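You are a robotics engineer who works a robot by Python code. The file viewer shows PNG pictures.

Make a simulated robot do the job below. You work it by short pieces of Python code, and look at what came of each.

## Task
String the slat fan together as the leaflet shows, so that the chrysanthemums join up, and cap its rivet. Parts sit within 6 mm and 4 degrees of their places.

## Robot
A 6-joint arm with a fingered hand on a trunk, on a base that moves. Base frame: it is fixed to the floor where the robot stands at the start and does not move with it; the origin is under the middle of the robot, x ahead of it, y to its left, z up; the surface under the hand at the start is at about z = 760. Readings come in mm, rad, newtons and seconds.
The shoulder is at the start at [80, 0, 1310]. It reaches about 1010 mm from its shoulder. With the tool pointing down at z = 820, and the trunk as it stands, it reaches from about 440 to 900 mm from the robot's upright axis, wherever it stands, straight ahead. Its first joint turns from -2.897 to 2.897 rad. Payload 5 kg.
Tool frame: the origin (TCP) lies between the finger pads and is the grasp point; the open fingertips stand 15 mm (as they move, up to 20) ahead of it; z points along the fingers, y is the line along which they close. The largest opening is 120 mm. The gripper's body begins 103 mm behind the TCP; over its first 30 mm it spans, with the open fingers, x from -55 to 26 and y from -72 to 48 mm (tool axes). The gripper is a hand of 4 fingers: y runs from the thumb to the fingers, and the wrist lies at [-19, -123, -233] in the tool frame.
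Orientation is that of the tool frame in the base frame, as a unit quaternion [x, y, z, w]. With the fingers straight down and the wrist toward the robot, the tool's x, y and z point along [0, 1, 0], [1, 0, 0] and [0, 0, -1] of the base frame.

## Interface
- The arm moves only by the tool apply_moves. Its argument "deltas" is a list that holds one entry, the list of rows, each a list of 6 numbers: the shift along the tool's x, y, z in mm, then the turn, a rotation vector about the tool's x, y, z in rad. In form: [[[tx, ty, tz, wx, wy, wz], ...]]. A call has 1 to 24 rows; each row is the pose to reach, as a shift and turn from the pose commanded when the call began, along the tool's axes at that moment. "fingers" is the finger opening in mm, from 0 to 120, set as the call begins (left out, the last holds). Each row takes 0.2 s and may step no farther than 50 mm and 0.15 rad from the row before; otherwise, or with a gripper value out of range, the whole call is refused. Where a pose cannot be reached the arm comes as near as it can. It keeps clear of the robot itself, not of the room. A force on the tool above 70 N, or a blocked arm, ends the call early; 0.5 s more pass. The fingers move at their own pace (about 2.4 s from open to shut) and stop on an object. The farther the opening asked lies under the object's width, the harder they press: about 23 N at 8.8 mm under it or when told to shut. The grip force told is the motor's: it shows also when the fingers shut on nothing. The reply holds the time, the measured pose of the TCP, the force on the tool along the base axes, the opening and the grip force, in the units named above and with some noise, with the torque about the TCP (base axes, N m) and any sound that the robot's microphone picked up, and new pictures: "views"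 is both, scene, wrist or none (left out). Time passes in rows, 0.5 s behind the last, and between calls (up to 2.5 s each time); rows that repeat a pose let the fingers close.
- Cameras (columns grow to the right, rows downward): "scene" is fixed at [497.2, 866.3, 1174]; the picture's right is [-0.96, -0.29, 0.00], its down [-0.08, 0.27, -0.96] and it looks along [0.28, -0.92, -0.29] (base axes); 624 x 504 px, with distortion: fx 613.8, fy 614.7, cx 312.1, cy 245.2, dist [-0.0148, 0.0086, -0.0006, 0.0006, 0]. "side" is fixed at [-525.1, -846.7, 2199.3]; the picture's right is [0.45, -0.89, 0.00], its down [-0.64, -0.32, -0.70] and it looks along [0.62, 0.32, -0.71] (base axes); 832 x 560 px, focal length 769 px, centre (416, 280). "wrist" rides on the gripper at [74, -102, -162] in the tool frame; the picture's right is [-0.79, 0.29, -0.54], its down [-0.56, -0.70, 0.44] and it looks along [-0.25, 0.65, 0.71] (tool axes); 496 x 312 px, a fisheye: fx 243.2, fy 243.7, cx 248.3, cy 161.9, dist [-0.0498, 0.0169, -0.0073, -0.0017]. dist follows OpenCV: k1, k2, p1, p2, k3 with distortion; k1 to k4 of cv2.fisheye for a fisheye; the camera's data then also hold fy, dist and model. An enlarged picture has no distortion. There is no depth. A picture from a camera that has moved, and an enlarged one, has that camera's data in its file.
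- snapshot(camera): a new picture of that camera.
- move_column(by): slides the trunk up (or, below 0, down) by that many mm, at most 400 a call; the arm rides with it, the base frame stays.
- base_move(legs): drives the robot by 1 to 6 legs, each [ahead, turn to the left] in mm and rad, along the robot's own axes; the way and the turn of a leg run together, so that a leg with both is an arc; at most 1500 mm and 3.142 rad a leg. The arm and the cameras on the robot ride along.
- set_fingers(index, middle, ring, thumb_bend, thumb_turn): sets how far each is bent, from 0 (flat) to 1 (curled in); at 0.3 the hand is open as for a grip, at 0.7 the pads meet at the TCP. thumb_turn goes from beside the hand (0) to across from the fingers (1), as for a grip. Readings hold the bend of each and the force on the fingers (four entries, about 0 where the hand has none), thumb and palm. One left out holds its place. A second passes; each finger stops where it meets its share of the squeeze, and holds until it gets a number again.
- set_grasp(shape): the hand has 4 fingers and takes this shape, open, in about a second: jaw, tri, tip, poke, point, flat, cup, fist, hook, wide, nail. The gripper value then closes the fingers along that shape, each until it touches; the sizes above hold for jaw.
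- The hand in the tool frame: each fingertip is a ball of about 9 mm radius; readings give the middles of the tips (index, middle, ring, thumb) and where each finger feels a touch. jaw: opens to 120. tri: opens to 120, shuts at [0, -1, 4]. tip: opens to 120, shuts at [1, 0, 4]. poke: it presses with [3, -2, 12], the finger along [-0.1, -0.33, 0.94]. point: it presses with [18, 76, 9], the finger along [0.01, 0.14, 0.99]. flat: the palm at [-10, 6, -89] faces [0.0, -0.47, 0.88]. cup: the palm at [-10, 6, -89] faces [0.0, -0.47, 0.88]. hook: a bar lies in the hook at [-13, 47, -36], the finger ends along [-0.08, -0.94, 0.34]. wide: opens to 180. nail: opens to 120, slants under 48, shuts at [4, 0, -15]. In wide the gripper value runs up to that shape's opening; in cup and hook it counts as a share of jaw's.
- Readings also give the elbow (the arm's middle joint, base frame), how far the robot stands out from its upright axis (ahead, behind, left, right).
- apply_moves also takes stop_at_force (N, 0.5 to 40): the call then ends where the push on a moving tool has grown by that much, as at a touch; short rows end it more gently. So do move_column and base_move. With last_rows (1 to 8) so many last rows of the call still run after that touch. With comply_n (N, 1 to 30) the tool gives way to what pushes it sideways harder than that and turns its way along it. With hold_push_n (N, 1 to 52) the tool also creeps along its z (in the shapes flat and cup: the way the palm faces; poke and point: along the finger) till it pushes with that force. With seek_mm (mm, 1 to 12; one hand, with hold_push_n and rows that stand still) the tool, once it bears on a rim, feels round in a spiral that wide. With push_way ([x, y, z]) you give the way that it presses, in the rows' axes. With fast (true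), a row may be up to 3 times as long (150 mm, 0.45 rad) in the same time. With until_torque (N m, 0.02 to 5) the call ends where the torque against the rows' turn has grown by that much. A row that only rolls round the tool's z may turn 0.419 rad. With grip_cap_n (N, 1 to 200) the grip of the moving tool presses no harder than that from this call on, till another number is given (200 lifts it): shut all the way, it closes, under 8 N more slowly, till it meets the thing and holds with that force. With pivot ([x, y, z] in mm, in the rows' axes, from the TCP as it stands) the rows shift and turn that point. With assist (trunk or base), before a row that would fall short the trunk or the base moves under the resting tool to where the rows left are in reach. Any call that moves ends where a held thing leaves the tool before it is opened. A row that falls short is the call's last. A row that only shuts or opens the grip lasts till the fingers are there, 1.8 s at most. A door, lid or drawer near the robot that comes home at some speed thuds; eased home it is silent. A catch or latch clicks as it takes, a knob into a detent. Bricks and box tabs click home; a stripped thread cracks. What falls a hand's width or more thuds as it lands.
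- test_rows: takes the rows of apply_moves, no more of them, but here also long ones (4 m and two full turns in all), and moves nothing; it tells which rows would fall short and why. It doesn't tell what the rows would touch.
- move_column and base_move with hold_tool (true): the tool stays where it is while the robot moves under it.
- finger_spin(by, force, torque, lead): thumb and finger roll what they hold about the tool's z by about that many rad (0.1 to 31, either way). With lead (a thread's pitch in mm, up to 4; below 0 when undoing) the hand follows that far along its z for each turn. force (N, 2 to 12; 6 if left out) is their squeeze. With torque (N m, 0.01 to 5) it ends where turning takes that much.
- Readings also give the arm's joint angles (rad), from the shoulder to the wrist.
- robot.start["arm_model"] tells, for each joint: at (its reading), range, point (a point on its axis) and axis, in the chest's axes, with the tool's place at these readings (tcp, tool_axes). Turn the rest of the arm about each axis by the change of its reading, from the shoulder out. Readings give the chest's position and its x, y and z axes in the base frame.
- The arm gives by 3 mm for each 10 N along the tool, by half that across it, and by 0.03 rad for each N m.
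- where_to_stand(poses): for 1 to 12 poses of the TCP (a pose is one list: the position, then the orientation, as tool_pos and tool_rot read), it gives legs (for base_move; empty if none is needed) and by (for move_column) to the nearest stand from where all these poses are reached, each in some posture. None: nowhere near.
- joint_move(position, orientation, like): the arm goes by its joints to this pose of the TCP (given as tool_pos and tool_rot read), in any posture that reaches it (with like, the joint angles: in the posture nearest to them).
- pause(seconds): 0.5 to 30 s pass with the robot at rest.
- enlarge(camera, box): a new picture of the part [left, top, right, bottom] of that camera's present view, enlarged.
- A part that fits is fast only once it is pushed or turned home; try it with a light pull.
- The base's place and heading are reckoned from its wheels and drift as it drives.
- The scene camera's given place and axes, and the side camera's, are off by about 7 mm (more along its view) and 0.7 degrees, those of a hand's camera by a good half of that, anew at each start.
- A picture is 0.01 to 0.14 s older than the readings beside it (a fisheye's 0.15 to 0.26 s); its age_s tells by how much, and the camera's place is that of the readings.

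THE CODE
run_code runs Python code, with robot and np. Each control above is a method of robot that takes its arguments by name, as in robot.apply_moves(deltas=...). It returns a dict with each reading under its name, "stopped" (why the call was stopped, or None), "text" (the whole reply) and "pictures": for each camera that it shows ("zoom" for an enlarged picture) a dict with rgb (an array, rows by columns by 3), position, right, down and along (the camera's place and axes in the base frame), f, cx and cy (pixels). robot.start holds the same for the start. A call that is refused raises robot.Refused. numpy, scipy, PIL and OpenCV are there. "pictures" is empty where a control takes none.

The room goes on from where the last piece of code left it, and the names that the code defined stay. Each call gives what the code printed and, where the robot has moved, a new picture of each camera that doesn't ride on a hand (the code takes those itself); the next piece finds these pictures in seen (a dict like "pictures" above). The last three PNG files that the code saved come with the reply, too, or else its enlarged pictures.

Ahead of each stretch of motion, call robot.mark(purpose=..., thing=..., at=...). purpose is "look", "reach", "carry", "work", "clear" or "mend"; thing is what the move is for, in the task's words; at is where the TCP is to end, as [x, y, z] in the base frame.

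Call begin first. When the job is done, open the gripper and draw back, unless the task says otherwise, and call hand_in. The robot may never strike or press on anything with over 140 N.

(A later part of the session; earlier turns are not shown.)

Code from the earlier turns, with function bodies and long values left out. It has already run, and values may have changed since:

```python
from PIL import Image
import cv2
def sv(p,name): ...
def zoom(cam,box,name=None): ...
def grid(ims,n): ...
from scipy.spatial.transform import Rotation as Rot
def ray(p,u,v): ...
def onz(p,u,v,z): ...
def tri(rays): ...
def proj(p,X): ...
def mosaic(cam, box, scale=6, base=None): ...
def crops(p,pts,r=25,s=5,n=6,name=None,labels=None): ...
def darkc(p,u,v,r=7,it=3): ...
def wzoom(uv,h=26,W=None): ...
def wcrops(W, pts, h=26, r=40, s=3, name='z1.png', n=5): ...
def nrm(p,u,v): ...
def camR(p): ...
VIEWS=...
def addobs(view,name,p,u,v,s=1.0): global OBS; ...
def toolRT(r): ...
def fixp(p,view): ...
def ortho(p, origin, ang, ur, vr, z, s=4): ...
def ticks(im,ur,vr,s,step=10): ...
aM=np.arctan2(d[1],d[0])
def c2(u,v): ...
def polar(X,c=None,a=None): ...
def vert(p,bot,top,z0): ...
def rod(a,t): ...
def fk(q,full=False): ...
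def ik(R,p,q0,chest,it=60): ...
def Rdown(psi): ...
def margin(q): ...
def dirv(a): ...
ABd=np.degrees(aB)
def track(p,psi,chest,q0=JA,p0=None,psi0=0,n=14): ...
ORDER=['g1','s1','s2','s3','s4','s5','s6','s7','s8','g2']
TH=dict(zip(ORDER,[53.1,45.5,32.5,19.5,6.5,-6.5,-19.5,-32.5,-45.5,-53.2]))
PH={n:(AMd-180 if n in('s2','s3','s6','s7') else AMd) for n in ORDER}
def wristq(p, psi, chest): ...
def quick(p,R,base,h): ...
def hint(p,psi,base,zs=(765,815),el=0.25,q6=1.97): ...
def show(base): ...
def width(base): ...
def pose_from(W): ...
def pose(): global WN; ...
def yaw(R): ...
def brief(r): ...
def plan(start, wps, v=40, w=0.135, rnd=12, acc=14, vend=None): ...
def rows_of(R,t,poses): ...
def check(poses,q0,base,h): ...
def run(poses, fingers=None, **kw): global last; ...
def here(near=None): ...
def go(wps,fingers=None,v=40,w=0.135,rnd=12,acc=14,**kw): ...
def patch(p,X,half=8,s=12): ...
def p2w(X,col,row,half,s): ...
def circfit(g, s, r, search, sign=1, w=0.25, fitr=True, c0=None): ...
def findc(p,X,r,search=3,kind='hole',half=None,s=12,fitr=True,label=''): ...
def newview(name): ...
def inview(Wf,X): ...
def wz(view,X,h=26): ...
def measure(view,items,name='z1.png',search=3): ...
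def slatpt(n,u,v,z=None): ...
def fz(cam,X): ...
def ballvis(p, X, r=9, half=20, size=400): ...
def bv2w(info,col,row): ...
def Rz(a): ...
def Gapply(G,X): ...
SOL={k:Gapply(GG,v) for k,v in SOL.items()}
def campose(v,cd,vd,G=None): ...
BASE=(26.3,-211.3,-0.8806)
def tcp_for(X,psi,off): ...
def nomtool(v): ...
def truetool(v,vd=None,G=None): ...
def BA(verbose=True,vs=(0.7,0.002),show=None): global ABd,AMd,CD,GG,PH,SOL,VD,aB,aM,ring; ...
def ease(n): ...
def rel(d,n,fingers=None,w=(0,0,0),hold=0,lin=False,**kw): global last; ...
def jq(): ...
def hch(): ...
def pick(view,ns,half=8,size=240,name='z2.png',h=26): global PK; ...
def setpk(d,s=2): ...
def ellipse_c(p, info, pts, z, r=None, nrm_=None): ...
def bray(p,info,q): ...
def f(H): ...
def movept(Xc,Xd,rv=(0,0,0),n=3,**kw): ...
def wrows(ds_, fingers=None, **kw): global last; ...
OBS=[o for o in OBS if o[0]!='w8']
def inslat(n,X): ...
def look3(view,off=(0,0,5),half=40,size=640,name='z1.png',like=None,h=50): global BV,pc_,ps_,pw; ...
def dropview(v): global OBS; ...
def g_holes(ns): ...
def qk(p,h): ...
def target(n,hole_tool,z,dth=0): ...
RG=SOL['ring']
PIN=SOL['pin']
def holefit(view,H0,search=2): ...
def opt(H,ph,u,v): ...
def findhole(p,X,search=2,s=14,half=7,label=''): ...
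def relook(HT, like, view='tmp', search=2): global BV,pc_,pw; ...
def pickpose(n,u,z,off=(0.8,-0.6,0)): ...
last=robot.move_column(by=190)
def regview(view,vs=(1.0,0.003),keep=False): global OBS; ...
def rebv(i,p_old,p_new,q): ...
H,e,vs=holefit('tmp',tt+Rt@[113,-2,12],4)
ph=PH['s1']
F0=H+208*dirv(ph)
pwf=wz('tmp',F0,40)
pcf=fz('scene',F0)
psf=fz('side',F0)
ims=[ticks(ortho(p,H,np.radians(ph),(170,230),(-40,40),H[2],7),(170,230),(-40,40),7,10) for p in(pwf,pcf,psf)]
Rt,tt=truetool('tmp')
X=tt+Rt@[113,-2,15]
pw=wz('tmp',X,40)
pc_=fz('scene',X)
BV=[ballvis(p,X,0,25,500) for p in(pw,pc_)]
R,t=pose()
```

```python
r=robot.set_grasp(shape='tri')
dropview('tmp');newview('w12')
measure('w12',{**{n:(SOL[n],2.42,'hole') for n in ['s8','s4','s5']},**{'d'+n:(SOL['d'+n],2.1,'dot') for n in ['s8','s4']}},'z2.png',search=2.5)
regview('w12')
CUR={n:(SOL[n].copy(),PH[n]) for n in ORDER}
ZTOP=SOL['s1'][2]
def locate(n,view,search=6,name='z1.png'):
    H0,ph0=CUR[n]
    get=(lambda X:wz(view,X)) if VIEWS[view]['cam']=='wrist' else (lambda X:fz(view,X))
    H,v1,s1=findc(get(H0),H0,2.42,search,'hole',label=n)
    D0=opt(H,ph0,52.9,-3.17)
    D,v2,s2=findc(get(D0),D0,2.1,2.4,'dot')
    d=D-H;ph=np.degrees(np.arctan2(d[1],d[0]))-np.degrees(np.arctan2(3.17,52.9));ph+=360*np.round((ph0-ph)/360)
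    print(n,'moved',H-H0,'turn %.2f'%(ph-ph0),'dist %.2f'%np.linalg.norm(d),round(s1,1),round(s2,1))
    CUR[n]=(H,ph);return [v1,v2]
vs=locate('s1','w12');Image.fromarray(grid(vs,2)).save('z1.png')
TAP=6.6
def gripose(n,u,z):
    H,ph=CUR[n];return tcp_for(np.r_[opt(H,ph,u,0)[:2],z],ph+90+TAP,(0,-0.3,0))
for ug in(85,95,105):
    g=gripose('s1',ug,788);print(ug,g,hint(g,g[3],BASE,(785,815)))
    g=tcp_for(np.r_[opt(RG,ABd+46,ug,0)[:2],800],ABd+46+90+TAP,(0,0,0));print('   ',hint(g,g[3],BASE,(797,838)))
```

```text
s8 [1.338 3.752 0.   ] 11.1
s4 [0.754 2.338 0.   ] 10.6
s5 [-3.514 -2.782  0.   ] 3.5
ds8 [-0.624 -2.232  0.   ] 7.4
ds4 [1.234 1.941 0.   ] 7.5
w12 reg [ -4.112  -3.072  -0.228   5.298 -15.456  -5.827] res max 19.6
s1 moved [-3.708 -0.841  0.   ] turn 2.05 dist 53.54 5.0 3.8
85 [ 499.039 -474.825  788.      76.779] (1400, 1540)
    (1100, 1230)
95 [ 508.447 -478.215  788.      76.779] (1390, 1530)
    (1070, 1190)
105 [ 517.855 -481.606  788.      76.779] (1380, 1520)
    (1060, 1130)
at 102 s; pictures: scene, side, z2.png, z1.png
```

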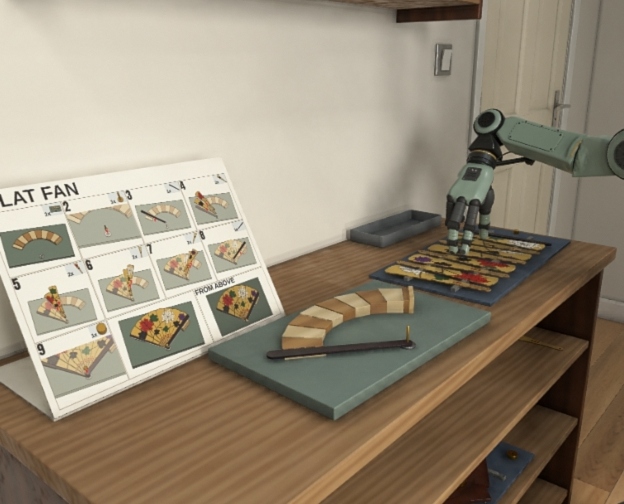

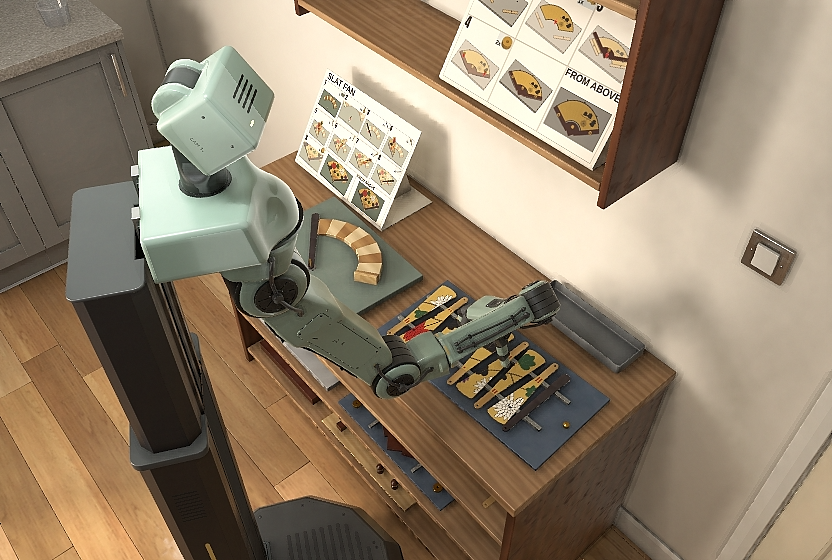

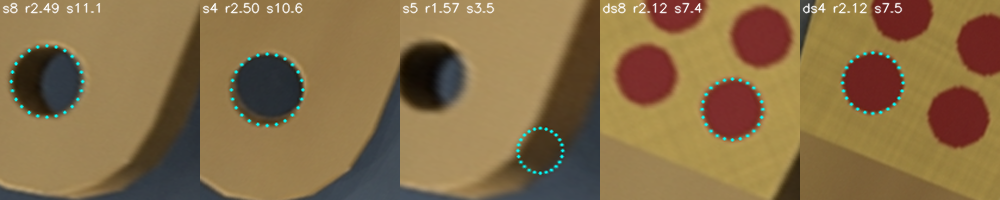

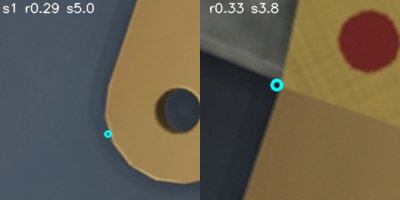

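```python
def findc2(p,X,r,search,kind,label=''):
    Y,vis,s=findc(p,X,r,search,kind,fitr=False,label=label)
    Y,vis,s=findc(p,Y,r,0.3,kind,fitr=False,label=label)
    return Y,vis,s
def register(view,ns,name='z2.png',search=6):
    # ns: slats known to lie as in CUR
    global OBS
    dropview(view);newview(view);vs=[]
    for stage in(0,1):
        for n in ns:
            H,ph=CUR[n];X=H if stage==0 else opt(H,ph,52.9,-3.17);k=('c' if stage==0 else 'cd')+n
            if n[0]=='g' and stage: continue
            if not inview(fixp(WN,view),X): continue
            p=wz(view,X);Y,vis,s=findc2(p,X,(2.42,2.1)[stage],(search,1.5)[stage],('hole' if n[0]=='s' else 'dark','dot')[stage],k)
            ok=s>(8.0 if n[0]=='s' else 5,5.8)[stage];vs.append(vis if ok else vis//2)
            if ok: SOL[k]=X;addobs(view,k,p,*proj(p,Y)[0],s=0.6)
        regview(view,keep=(stage==0))
    Image.fromarray(grid(vs,min(8,len(vs)))).save(name)
def locate(n,view,search=7):
    H0,ph0=CUR[n]
    get=(lambda X:wz(view,X,30)) if VIEWS[view]['cam']=='wrist' else (lambda X:fz(view,X))
    H,v1,s1=findc2(get(H0),H0,2.42,search,'hole',n)
    D0=opt(H,ph0,52.9,-3.17)
    D,v2,s2=findc2(get(D0),D0,2.1,3.0,'dot')
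    d=D-H;ph=np.degrees(np.arctan2(d[1],d[0]))-np.degrees(np.arctan2(3.17,52.9));ph+=360*np.round((ph0-ph)/360)
    ok=s1>8 and s2>5.8 and abs(np.linalg.norm(d)-53)<0.8
    print(n,'moved',H-H0,'turn %.2f'%(ph-ph0),'dist %.2f'%np.linalg.norm(d),round(s1,1),round(s2,1),'ok' if ok else 'BAD')
    if ok: CUR[n]=(H,ph)
    return [v1,v2]
CUR['s1']=(SOL['s1'].copy(),PH['s1'])
register('w12',['s8','s4','s5'])
vs=locate('s1','w12');Image.fromarray(grid(vs,2)).save('z1.png')
Rt,tt=truetool('w12');R,t=pose();print(tt-t,yaw(Rt)-yaw(R))
g=gripose('s1',95,788);print(g,here())
```

```text
w12 reg [-0.769 -1.599 -0.836 -3.042  1.145  0.537] res max 0.4
w12 reg [-0.924 -1.836 -1.333 -1.326  1.328 -0.019] res max 0.9
s1 moved [ 5.34  -1.071  0.   ] turn 1.02 dist 55.87 1.9 2.7 BAD
[-1.137 -2.058 -1.566] -0.001634806316943127
[ 510.956 -480.551  788.      74.731] [ 530.229 -488.171  807.644   68.347]
at 108 s; pictures: z2.png, z1.png
```

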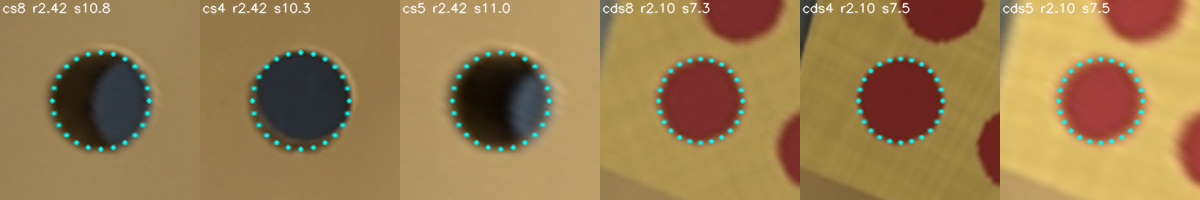

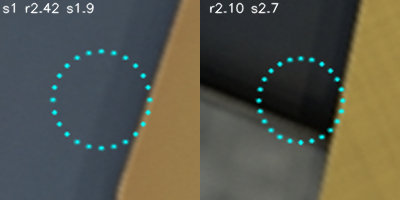

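```python
vs=locate('s1','w12',search=14)
p=wz('w12',slatpt('s1',50,0),80)
im=ortho(p,SOL['s1'],aM,(-25,130),(-70,70),ZTOP,5)
Image.fromarray(ticks(im,(-25,130),(-70,70),5,10)).save('z1.png')
Image.fromarray(grid(vs,2)).save('z2.png')
print(inslat('s1',CUR['s1'][0]),inslat('s1',opt(*CUR['s1'],95,0)))
```

```text
s1 moved [-1.725 -9.507  0.   ] turn 3.39 dist 53.19 11.2 7.8 ok
[1.94  9.466 0.   ] [96.774  3.847  0.   ]
at 112 s; pictures: z1.png, z2.png
```

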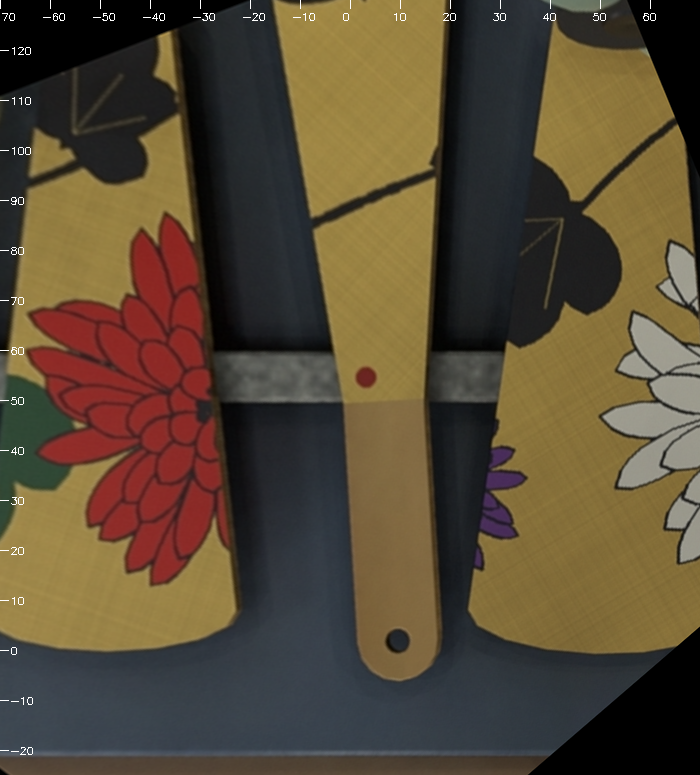

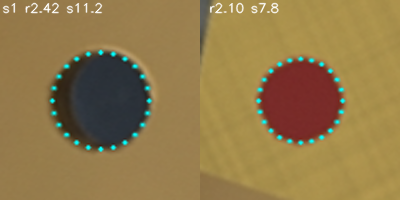

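```python
g=gripose('s1',95,800);err=tt-t
robot.mark(purpose='reach',thing='slat 1',at=[float(g[0]),float(g[1]),788.])
ps=plan(here(),[g-np.r_[err[:2]*.5,0,0]],v=6,acc=3,w=0.03);print(len(ps),check(ps,jq(),BASE,hch()))
r=run(ps,fingers=29);print(last['fingertips'])
def tipsin(n,view):
    Rt,tt=truetool(view);H,ph=CUR[n];out=[]
    for i in(0,1,3):
        d=tt+Rt@np.array(last['fingertips'][i])-H;out.append([d@dirv(ph),d@dirv(ph-90),d[2]])
    out=np.array(out);hw=8+(out[:,0]-48)*0.1158
    print('tips u,v,z',out.round(1).tolist(),'beyond edge',(np.abs(out[:,1])-hw).round(1),'yaw rel %.1f'%(((yaw(Rt)-ph-90+180)%360)-180),'tcp z over top %.1f'%(tt[2]-H[2]))
    return out
register('w13',['s8','s4','s5','s1']);o=tipsin('s1','w13')
```

```text
7 {'margin': np.float64(0.06), 'elbow': np.float64(1.28), 'err': np.float64(0.0001), 'q': array([-0.217,  0.421,  0.   ,  1.285,  0.621, -1.951, -1.863])}
t 114.3 stop None pos [511.3, -484.9, 800.0] F [-0.1, 0.7, -0.3] w 32.4 gf 0.2 q [-0.216  0.421  1.283  0.616 -1.95  -1.861] chest [27.8, -212.6, 1381.2]
   at [ 510.702 -484.479  799.031] yaw 77.74 tilt [-0.356 -0.119]
[[11.4, 24.2, 5.1], [-11.7, 23.7, 5.1], [-33.4, -7.7, -64.1], [0.3, -26.6, 2.6]]
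w13 reg [-0.115 -1.362 -0.638 -0.228 -0.744 -0.392] res max 1.5
w13 reg [-0.197 -1.454 -0.969  0.794 -0.661 -0.515] res max 1.2
tips u,v,z [[80.9, -21.9, 14.2], [103.9, -23.9, 14.1], [97.4, 27.4, 16.8]] beyond edge [10.1  9.5 13.6] yaw rel 6.2 tcp z over top 19.3
at 114 s; pictures: scene, side, z2.png
```

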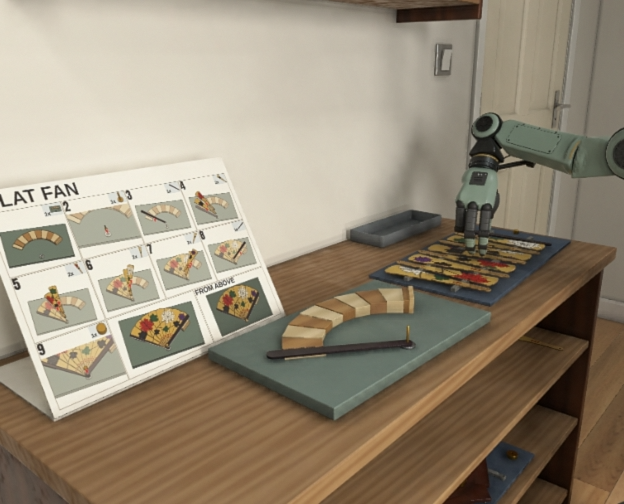

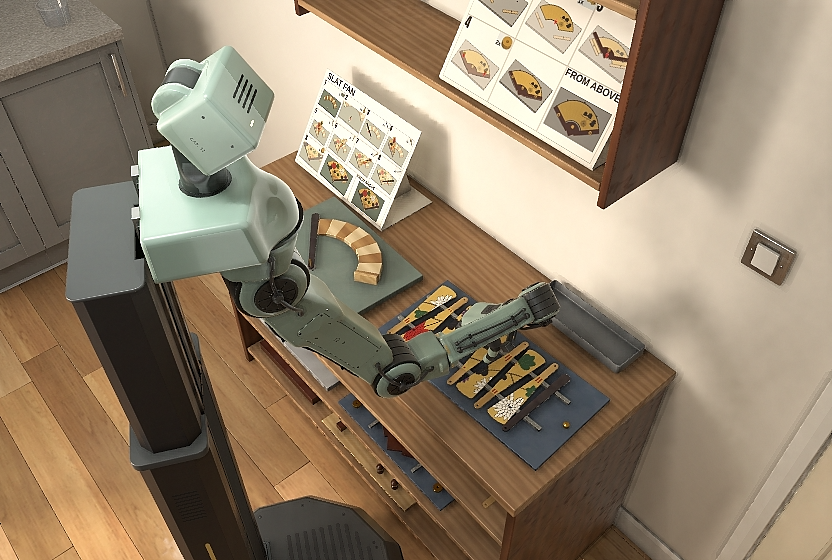

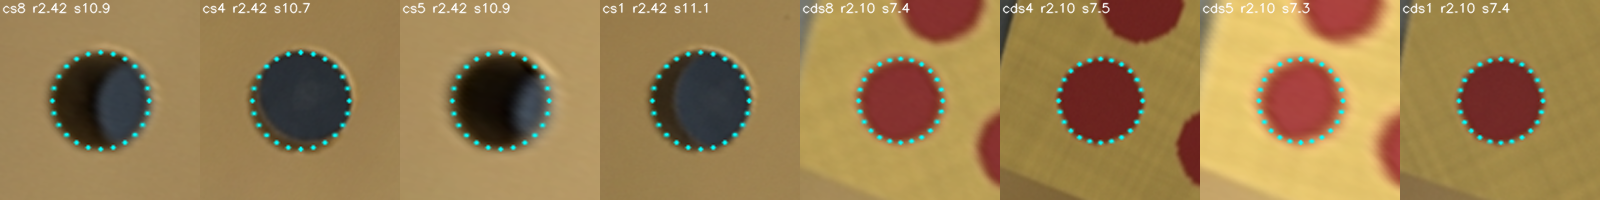

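```python
d=-1.2*dirv(CUR['s1'][1]-90)
r=wrows([d+[0,0,-3],d+[0,0,-7],d+[0,0,-9.5],d+[0,0,-10.5]],stop_at_force=4)
register('w13',['s8','s4','s5','s1']);o=tipsin('s1','w13')
r=wrows([(0,0,0)]*5,fingers=0,grip_cap_n=9)
print(last['fingertips'],last.get('touch'))
look3('tmp',like='w13',off=(0,0,9),half=30)
```

```text
t 115.4 stop None pos [510.7, -483.4, 787.9] F [-0.4, 0.1, 0.6] w 26.3 gf 0.0 q [-0.218  0.419  1.253  0.609 -1.922 -1.876] chest [27.8, -212.6, 1381.2]
   at [ 510.297 -483.62   788.726] moved [ -0.405   0.859 -10.305] yaw 77.66 tilt [-0.326 -0.019] None [0.0, 0.0, 0.1, 0.0, 0.1, 0.0]
w13 reg [ 0.584 -0.497 -0.222 -1.778 -0.611  0.124] res max 0.7
w13 reg [ 0.755 -0.598 -0.512 -0.701  0.866  0.07 ] res max 1.3
tips u,v,z [[80.8, -22.2, 3.8], [104.4, -24.3, 4.2], [97.3, 23.3, 5.0]] beyond edge [10.4  9.8  9.6] yaw rel 6.1 tcp z over top 9.2
t 117.1 stop None pos [511.6, -484.6, 791.0] F [0.5, 0.5, 4.7] w 12.0 gf 9.0 q [-0.218  0.421  1.257  0.613 -1.927 -1.873] chest [27.2, -212.3, 1381.2]
   at [ 510.297 -483.015  790.697] moved [0.    0.605 1.97 ] yaw 77.66 tilt [-0.257  0.02 ] [-0.31, 0.32, 3.28] [4.0, 5.0, 0.1, 0.0, 6.6, 0.1]
[[11.3, 12.4, 4.4], [-11.1, 15.1, 5.2], [-33.8, -6.1, -74.9], [0.5, -15.0, 3.1]] [[11.7, 11.4, 12.7], [-8.5, 12.5, 12.9], None, [-5.5, -15.8, 13.1]]
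at 117 s; pictures: scene, side, z2.png, z1.png
```

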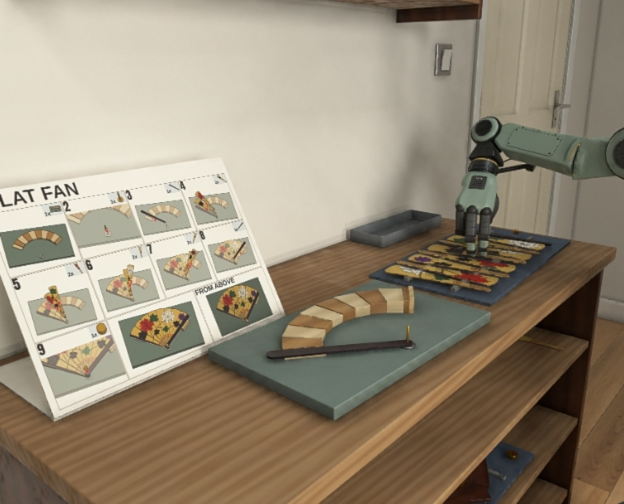

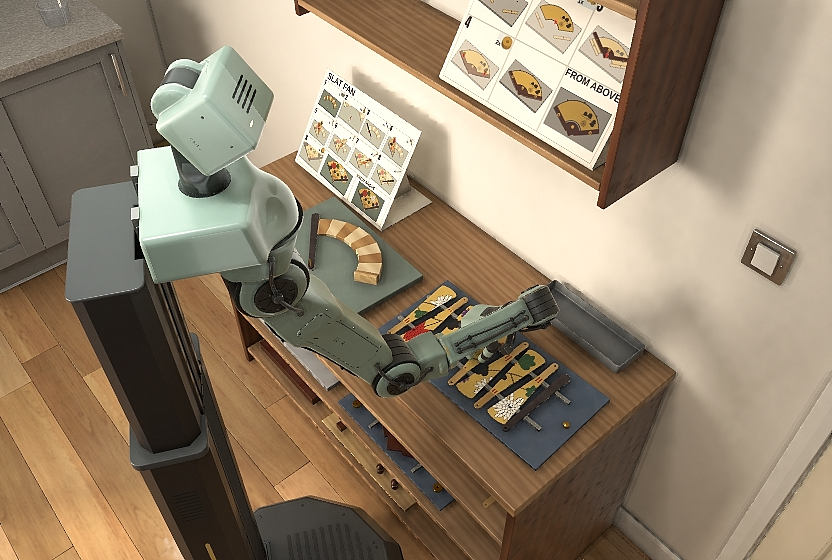

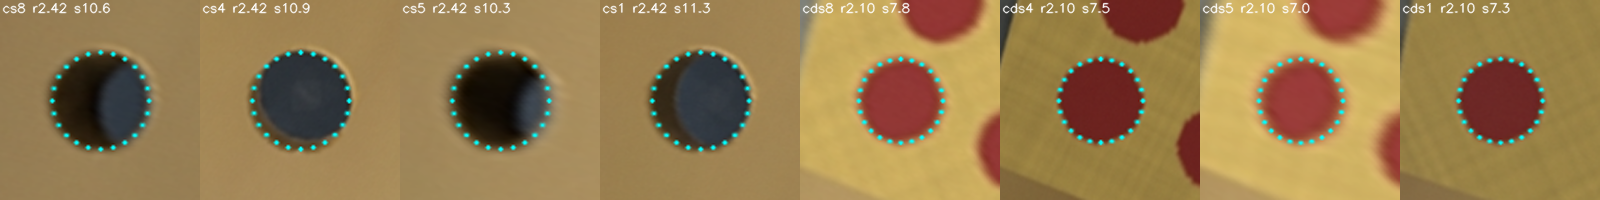

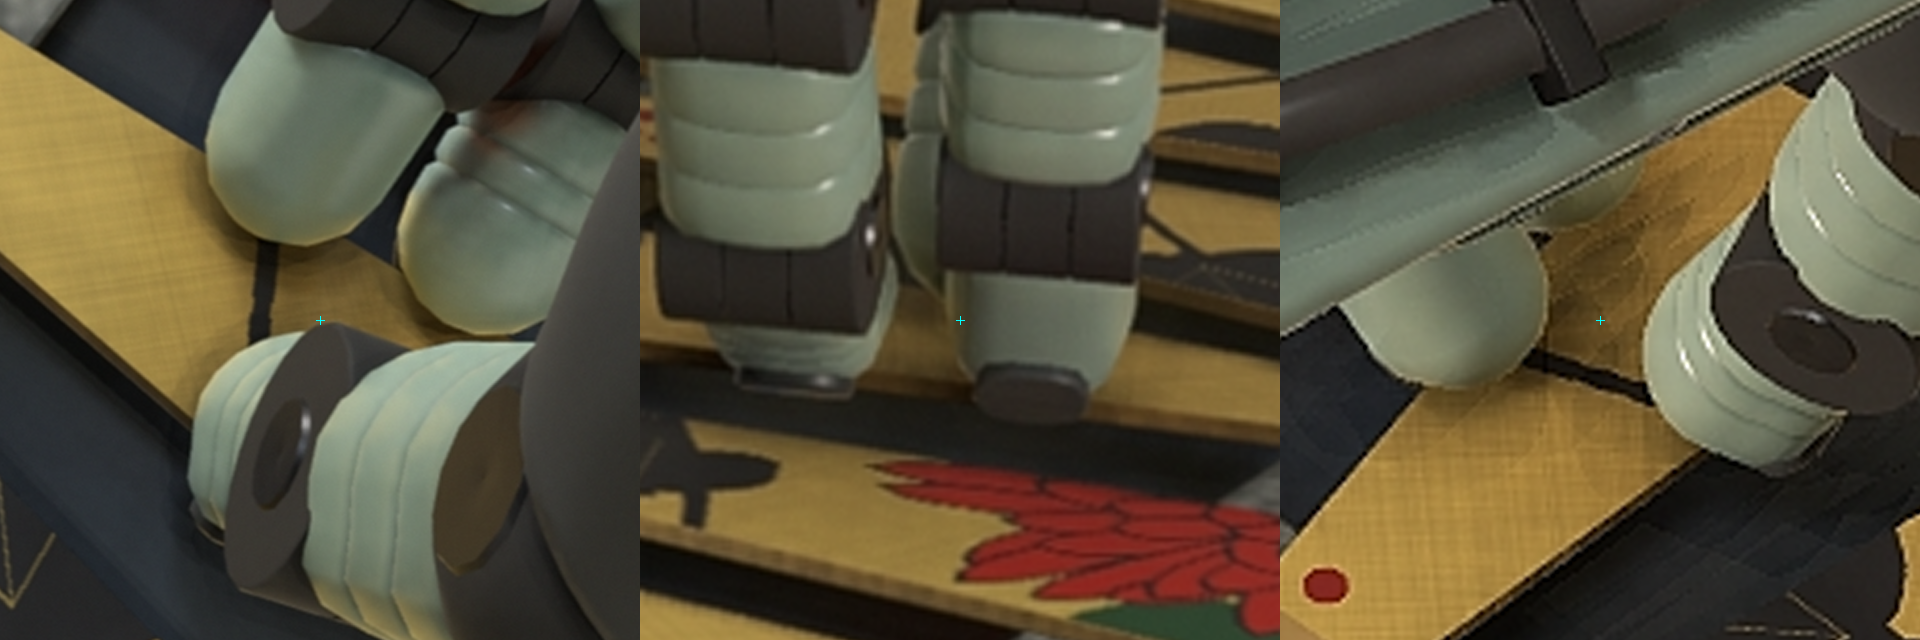

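```python
robot.mark(purpose='carry',thing='slat 1',at=[700.,52.,803.])
r=wrows([(0,0,3),(0,0,8),(0,0,14),(0,0,19),(0,0,21),(0,0,21)])
print(last['fingertips'],last.get('touch'))
dropview('tmp');newview('tmp');VD['tmp']=VD['w13'].copy();Rt,tt=truetool('tmp')
p=zoom('scene',[400,205,560,305],'z1.png')
X=tt+Rt@[94,-11,12];pw=wz('tmp',X,40);pc_=fz('scene',X);BV=[ballvis(p,X,0,25,500) for p in(pw,pc_)]
Image.fromarray(grid([b[0] for b in BV],2)).save('z2.png')
```

```text
t 118.4 stop None pos [511.4, -484.1, 809.2] F [0.1, 0.8, 0.2] w 12.4 gf 8.7 q [-0.216  0.421  1.311  0.623 -1.972 -1.841] chest [27.8, -212.6, 1381.2]
   at [ 510.565 -484.559  808.136] moved [ 0.268 -1.544 17.439] yaw 77.74 tilt [-0.298 -0.111] None [1.0, 4.7, 0.0, 0.0, 5.8, 0.0]
[[11.3, 12.4, 4.4], [-10.5, 15.9, 5.3], [-32.9, -4.6, -76.8], [0.1, -14.4, 2.8]] [[16.4, 11.2, 14.1], [-9.6, 11.9, 13.6], None, [-6.7, -16.7, 12.9]]
at 118 s; pictures: scene, side, z1.png, z2.png
```

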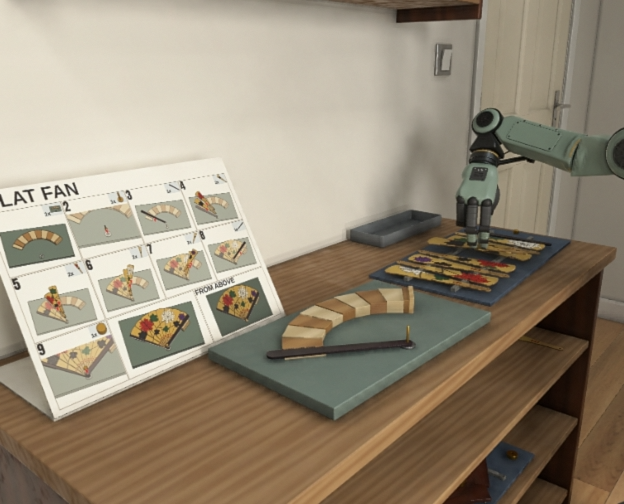

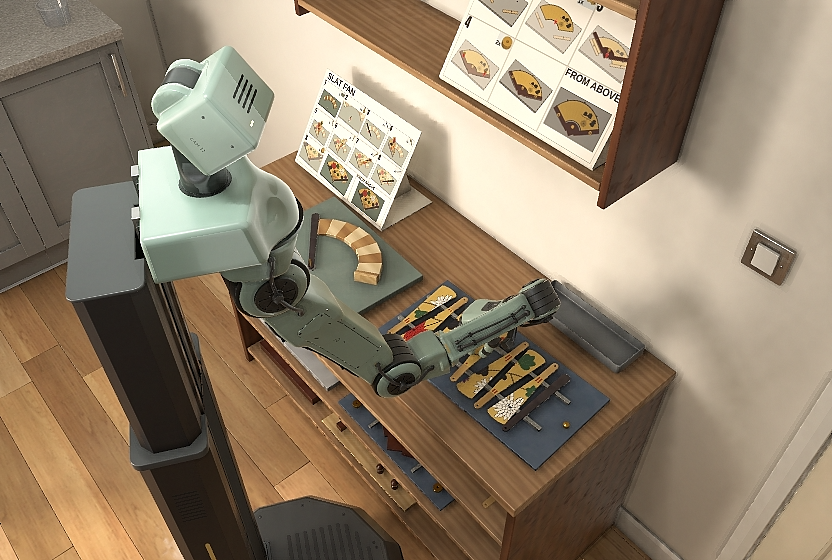

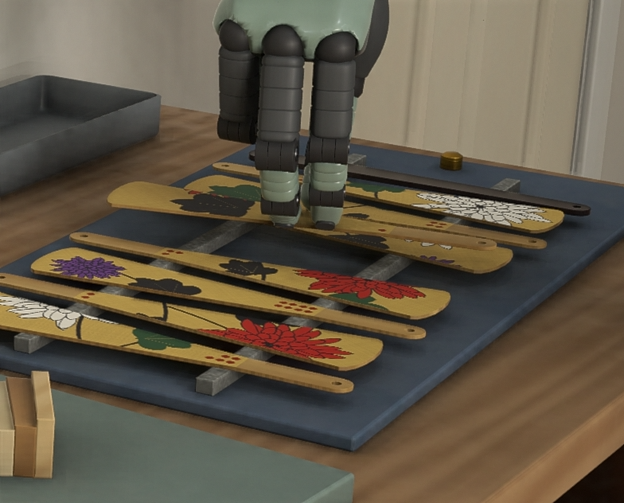

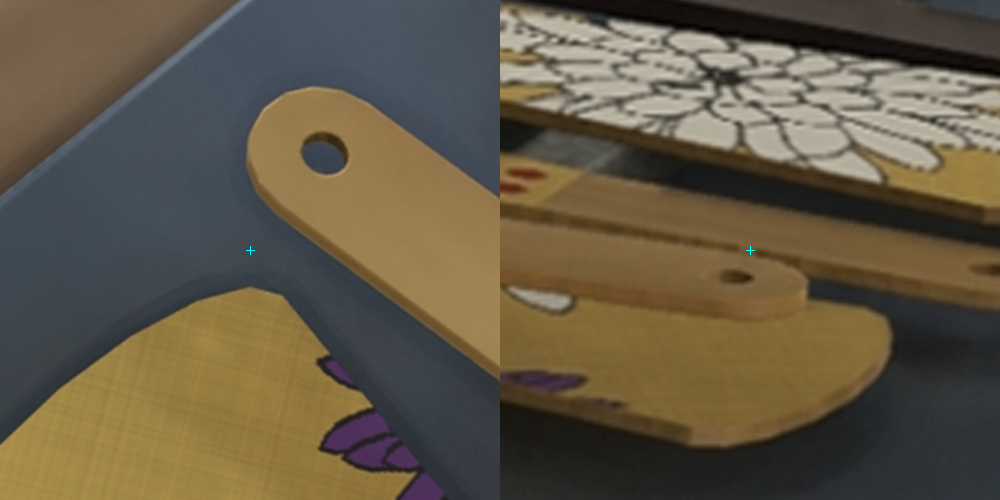

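```python
H0=tri([bray(pw,BV[0][1],(325,153)),bray(pc_,BV[1][1],(237,277))])[0]
H,e,vs=holefit('tmp',H0);HT=Rt.T@(H-tt);print(HT,e)
def dotfit(view,H,ph,search=3):
    D=opt(H,ph,52.9,-3.17);pw=wz(view,D,26)
    Y,v1,s1=findc2(pw,D,2.1,search,'dot');return pw,Y,v1,s1
def outline(H,ph,pitch=0,roll=0,n='s'):
    if n[0]=='s':
        us=np.r_[np.linspace(0,48,5),np.linspace(48,201,12)];hw=np.where(us<48,8,8+(us-48)*0.1158)
        a=np.radians(np.linspace(-6.2,6.2,9));tip=np.c_[210*np.cos(a)-np.abs(np.sin(a)*210/25)**3*3.5,210*np.sin(a)]
    else:
        us=np.linspace(0,202,16);hw=np.interp(us,[0,48,202],[8,8,10.8]);a=np.radians(np.linspace(-70,70,7));tip=np.c_[201+9*np.cos(a),10.8*np.sin(a)]
    b=np.radians(np.linspace(100,260,7))
    P=np.vstack([np.c_[us,-hw],tip,np.c_[us,hw][::-1],np.c_[8*np.cos(b),8*np.sin(b)]])
    Rm=Rot.from_euler('ZYX',[ph,-pitch,roll],degrees=True).as_matrix()
    return H+np.c_[P[:,0],-P[:,1],np.zeros(len(P))]@Rm.T
def overlay(p,P,box=None,s=1):
    im=np.ascontiguousarray(p['rgb'].copy())
    if s!=1: im=cv2.resize(im,None,fx=s,fy=s,interpolation=cv2.INTER_CUBIC)
    for u,v in (proj(p,P)+.5)*s-.5: cv2.circle(im,(int(u*16),int(v*16)),20,(0,255,255),-1,cv2.LINE_AA,4)
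    return im
ph=yaw(Rt)-90
pwd,Y,v1,s1=dotfit('tmp',H,ph);d=Y-H;print('dot on level plane',np.linalg.norm(d),np.degrees(np.arctan2(d[1],d[0]))-3.43-ph,s1)
F0=H+209*dirv(ph);pwf=wz('tmp',F0,40);pcf=fz('scene',F0)
ims=[ticks(ortho(p,H,np.radians(ph),(170,230),(-40,40),H[2],7),(170,230),(-40,40),7,10) for p in(pwf,pcf)]
Image.fromarray(grid(ims,2)).save('z1.png');Image.fromarray(grid(vs+[v1],4)).save('z2.png')
```

```text
[94.039  2.482 11.012] 0.18668941060704763
dot on level plane 53.08087144683374 -2.8242402534404416 7.913438834331923
at 118 s; pictures: z1.png, z2.png
```

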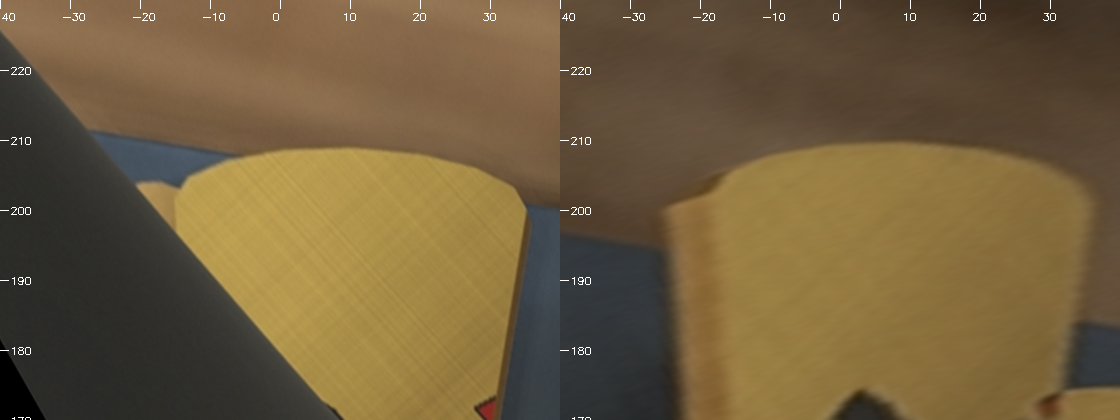

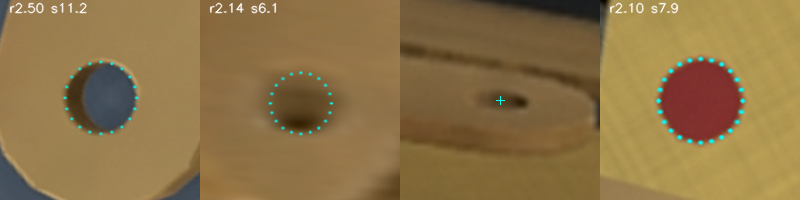

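```python
REL=2.8;BIAS=0.6
def hoverpose(n,HT,REL,above=11):
    return tcp_for(PIN+[0,0,above],ABd+TH[n]+BIAS+90+REL,HT)
g=hoverpose('s1',HT,REL,13);print(g,qk(g,1190),qk(g-[0,0,38,0],1190),qk(g-[0,0,38,0],1170))
h0=here();DZ=200
wps=[(580,-410,815,84),(652,-210,865,96),(g[0],g[1],g[2]+DZ,g[3])]
ps=plan(h0,wps,rnd=20,v=36,acc=10)
print(len(ps),check(ps,jq(),BASE,hch()))
robot.mark(purpose='carry',thing='slat 1',at=[float(g[0]),float(g[1]),802.])
r=run(ps);print(last['fingertips'],last.get('touch'),last['finger forces'])
if not last['stopped']:
    last=robot.move_column(by=-DZ);brief(last);print(last['fingertips'],last.get('touch'),last['finger forces'])
dropview('tmp')
look3('w14',off=HT+[0,0,8],half=40)
Image.fromarray(WN['rgb']).resize((992,624),Image.LANCZOS).save('z2.png')
```

```text
[697.926  52.342 837.858 111.794] [0.5  1.79] [0.41 1.71] [0.46 1.75]
21 {'margin': np.float64(0.04), 'elbow': np.float64(0.72), 'err': np.float64(0.0), 'q': array([-1.189,  1.091,  0.   ,  0.72 ,  0.665, -1.805, -1.481])}
t 123.0 stop None pos [694.6, 54.5, 1041.5] F [-0.5, 1.1, -0.1] w 12.5 gf 9.5 q [-1.194  1.077  0.756  0.672 -1.822 -1.466] chest [27.1, -211.9, 1382.2]
   at [ 692.699   55.828 1041.246] yaw 111.99 tilt [-0.08  0.14]
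[[11.3, 12.4, 4.4], [-10.5, 15.9, 5.3], [-32.9, -4.6, -76.8], [0.1, -14.4, 2.8]] [[15.3, 11.2, 14.4], [-11.6, 13.0, 14.2], None, [-5.4, -16.4, 12.9]] [0.9, 4.3, 0.0, 0.0, 5.3, 0.0]
t 126.0 stop None pos [694.9, 53.7, 842.2] F [-0.4, -0.5, 0.2] w 12.5 gf 9.0 q [-1.194  1.08   0.756  0.672 -1.822 -1.464] chest [27.0, -211.0, 1179.3]
[[11.3, 12.4, 4.4], [-10.5, 15.9, 5.3], [-32.9, -4.6, -76.8], [0.1, -14.4, 2.8]] [[16.1, 10.6, 14.1], [-10.3, 13.0, 13.4], None, [-6.3, -16.6, 13.0]] [0.8, 4.4, 0.1, 0.0, 5.4, 0.0]
at 126 s; pictures: scene, side, z1.png, z2.png
```

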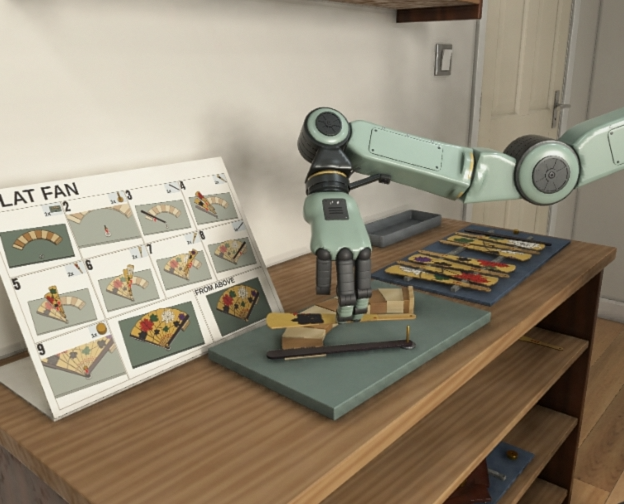

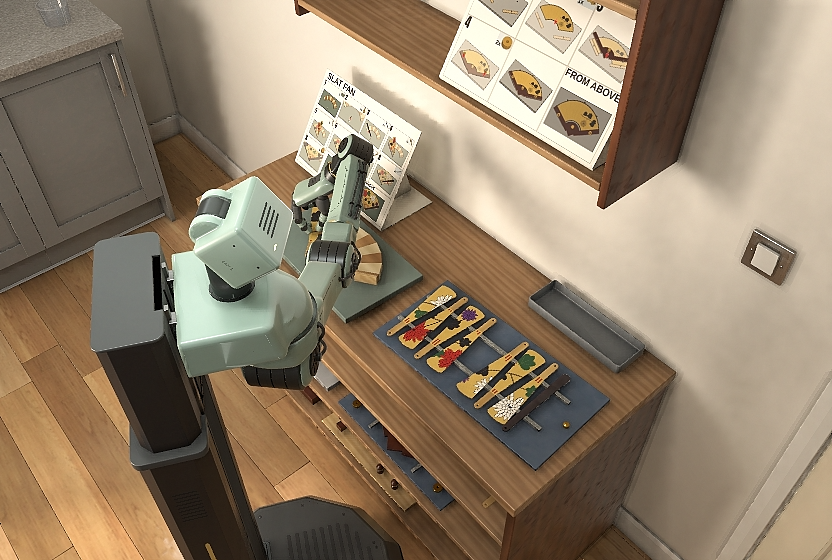

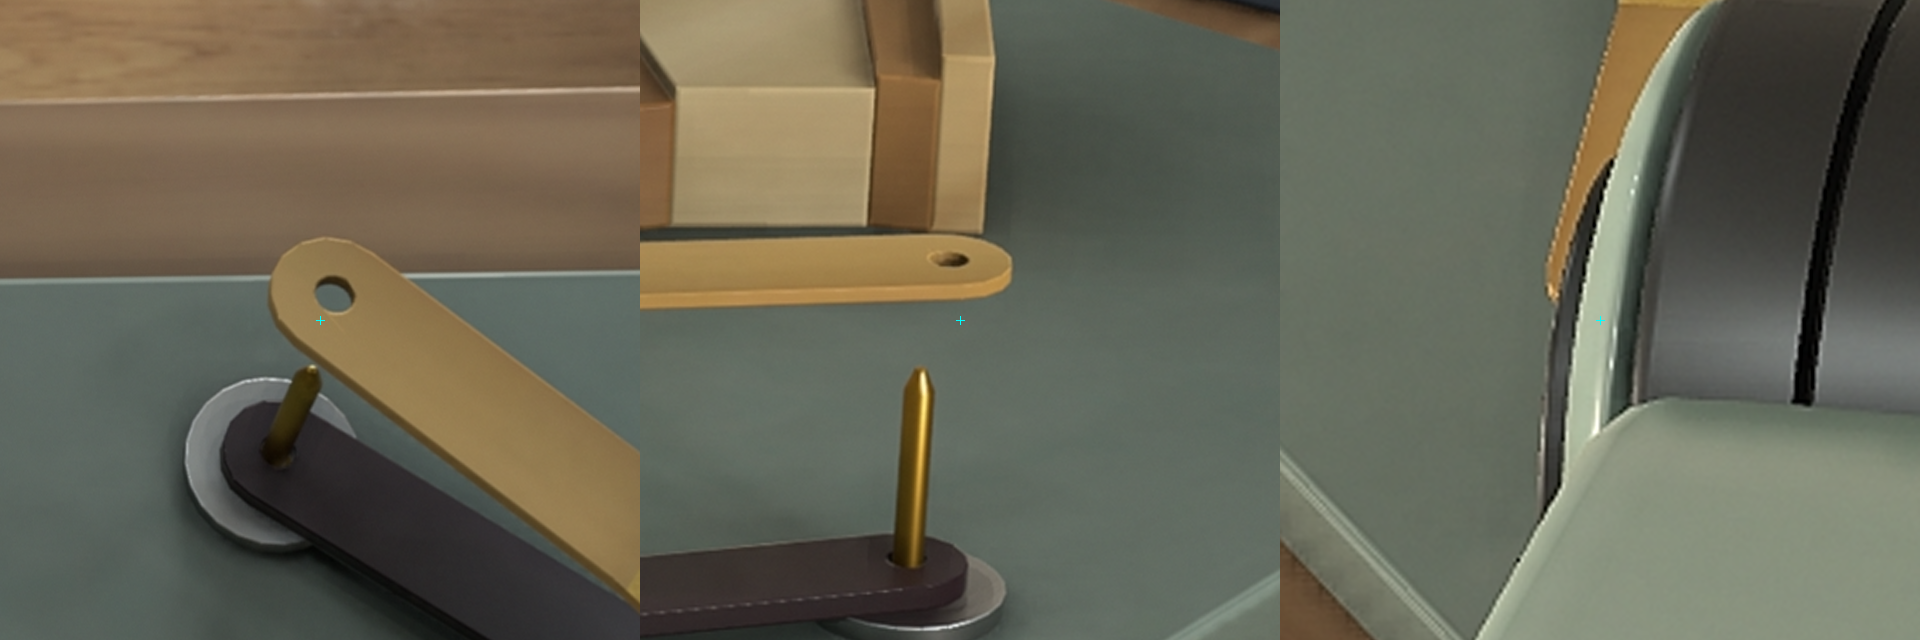

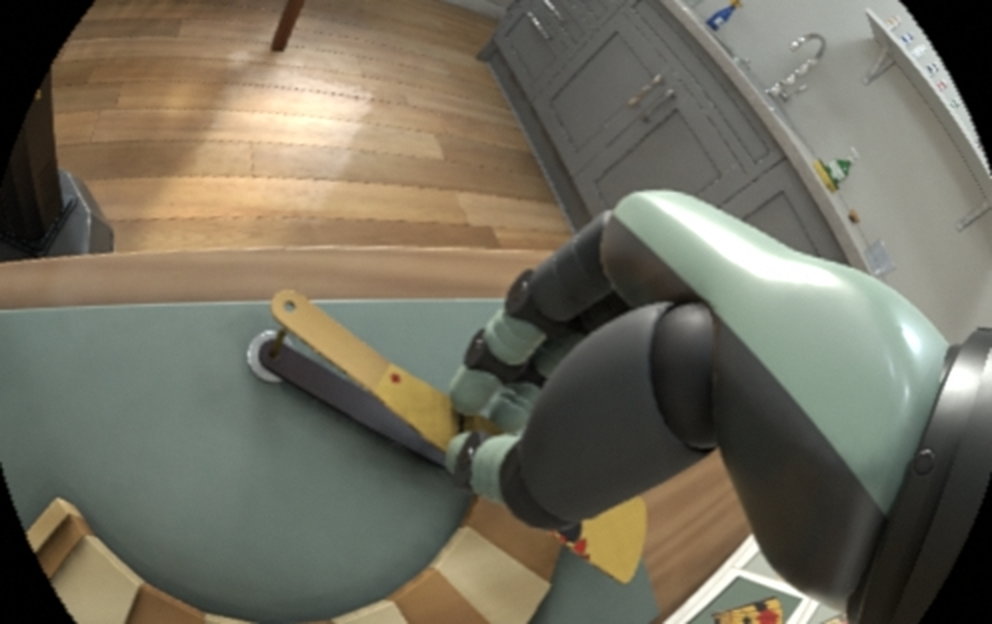

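```python
PT0=pc_;PIN0=PIN.copy()
def pinpatch(p,X): return ballvis(p,X,0,8,320)
tp,tinfo=pinpatch(PT0,PIN0)
def survey(HT,n,view='tmp',like=None,search=2.5,name='z1.png',ringsearch=4):
    # wrist view registered on the ring; held hole triangulated with the scene camera; heading from the dot
    global pw,pc_,BV,Rt,tt
    dropview(view);newview(view);VD[view]=np.zeros(6) if like is None else VD[like].copy()
    p=wz(view,RG,30);Y,v0,s0=findc(p,RG,12.95,ringsearch,'disc',fitr=False,label='ring');VD[view][:3]+=RG-Y
    Rt,tt=truetool(view);H,e,vs=holefit(view,tt+Rt@HT,search)
    out=dict(H=H,HT=Rt.T@(H-tt));v1=v0*0
    if n[0]=='s':
        ph=yaw(Rt)-90-REL;pwd,Y1,v1,s1=dotfit(view,H,ph);d=Y1-H
        out['th']=((np.degrees(np.arctan2(d[1],d[0]))-3.43-ABd+180)%360)-180;out['dist']=np.linalg.norm(d)
    print('ring shift',(RG-Y)[:2],round(s0,1),'| hole-pin',H-PIN,'miss %.2f'%e,'| in tool',out['HT'],'| theta %.2f dist %.2f'%(out.get('th',0),out.get('dist',0)))
    pw=wz(view,PIN,26);pc_=fz('scene',PIN);BV=[ballvis(p,PIN,0,15,500) for p in(pw,pc_)]
    Image.fromarray(np.vstack([grid([b[0] for b in BV],2),grid([v0]+vs+[v1],5)])).save(name);return out
S=survey(HT,'s1')
```

```text
ring shift [ 1.902 -1.493] 7.9 | hole-pin [-3.236  1.671 15.708] miss 0.14 | in tool [93.924  2.684 11.598] | theta 46.43 dist 53.42
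at 126 s; pictures: z1.png
```

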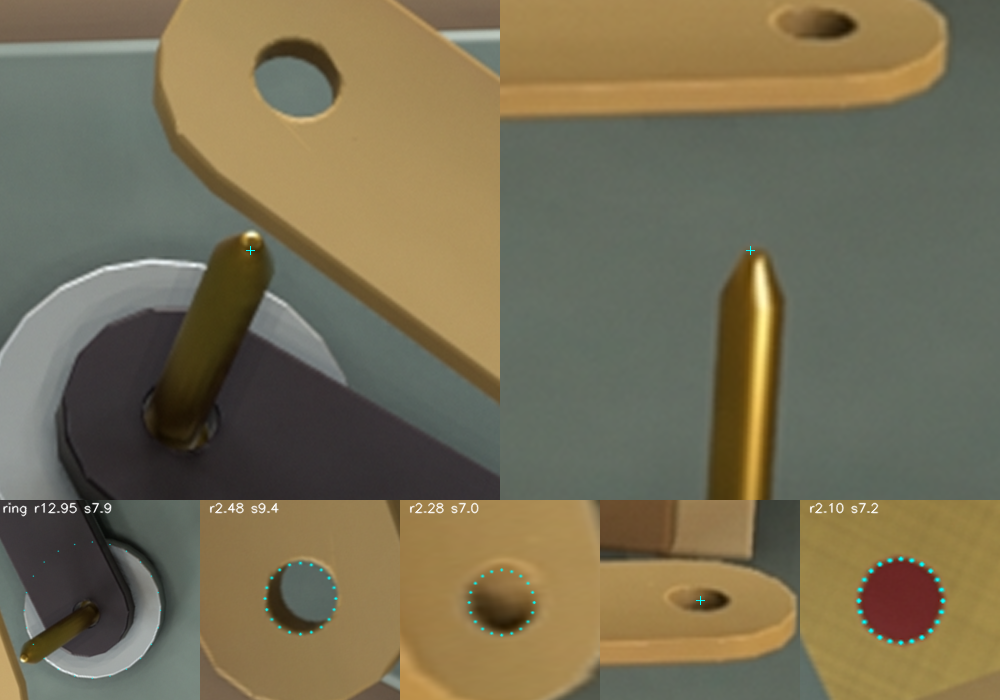

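```python
def setpin(w,s):
    global PIN
    X,e=tri([bray(pw,BV[0][1],w),bray(pc_,BV[1][1],s)]);print('pin moved',X-PIN,'rel ring',X-RG,'miss %.2f'%e[0]);PIN=X
setpin((251,240),(256,251))
def approach(S,n,above=4.5,k=3):
    R,t=pose();Hn=t+R@S['HT'];dth=TH[n]+BIAS-S.get('th',TH[n]+BIAS)
    return movept(Hn,Hn+(PIN+[0,0,above]-S['H']),(0,0,np.radians(dth)),k,hold=1)
r=approach(S,'s1')
S=survey(S['HT'],'s1')
```

```text
pin moved [-0.436  0.373  0.149] rel ring [-0.152 -0.422 30.191] miss 0.04
t 126.9 stop None pos [697.2, 52.6, 829.8] F [0.9, 0.0, 0.2] w 12.5 gf 9.1 q [-1.19   1.08   0.721  0.667 -1.798 -1.491] chest [27.0, -211.0, 1179.3]
   at [696.234  54.573 830.573] yaw 111.83 tilt [-0.085  0.293]
ring shift [ 0.355 -2.713] 5.7 | hole-pin [-0.707 -0.318  4.151] miss 0.13 | in tool [93.665  2.902 12.393] | theta 46.52 dist 53.29
at 127 s; pictures: scene, side, z1.png
```

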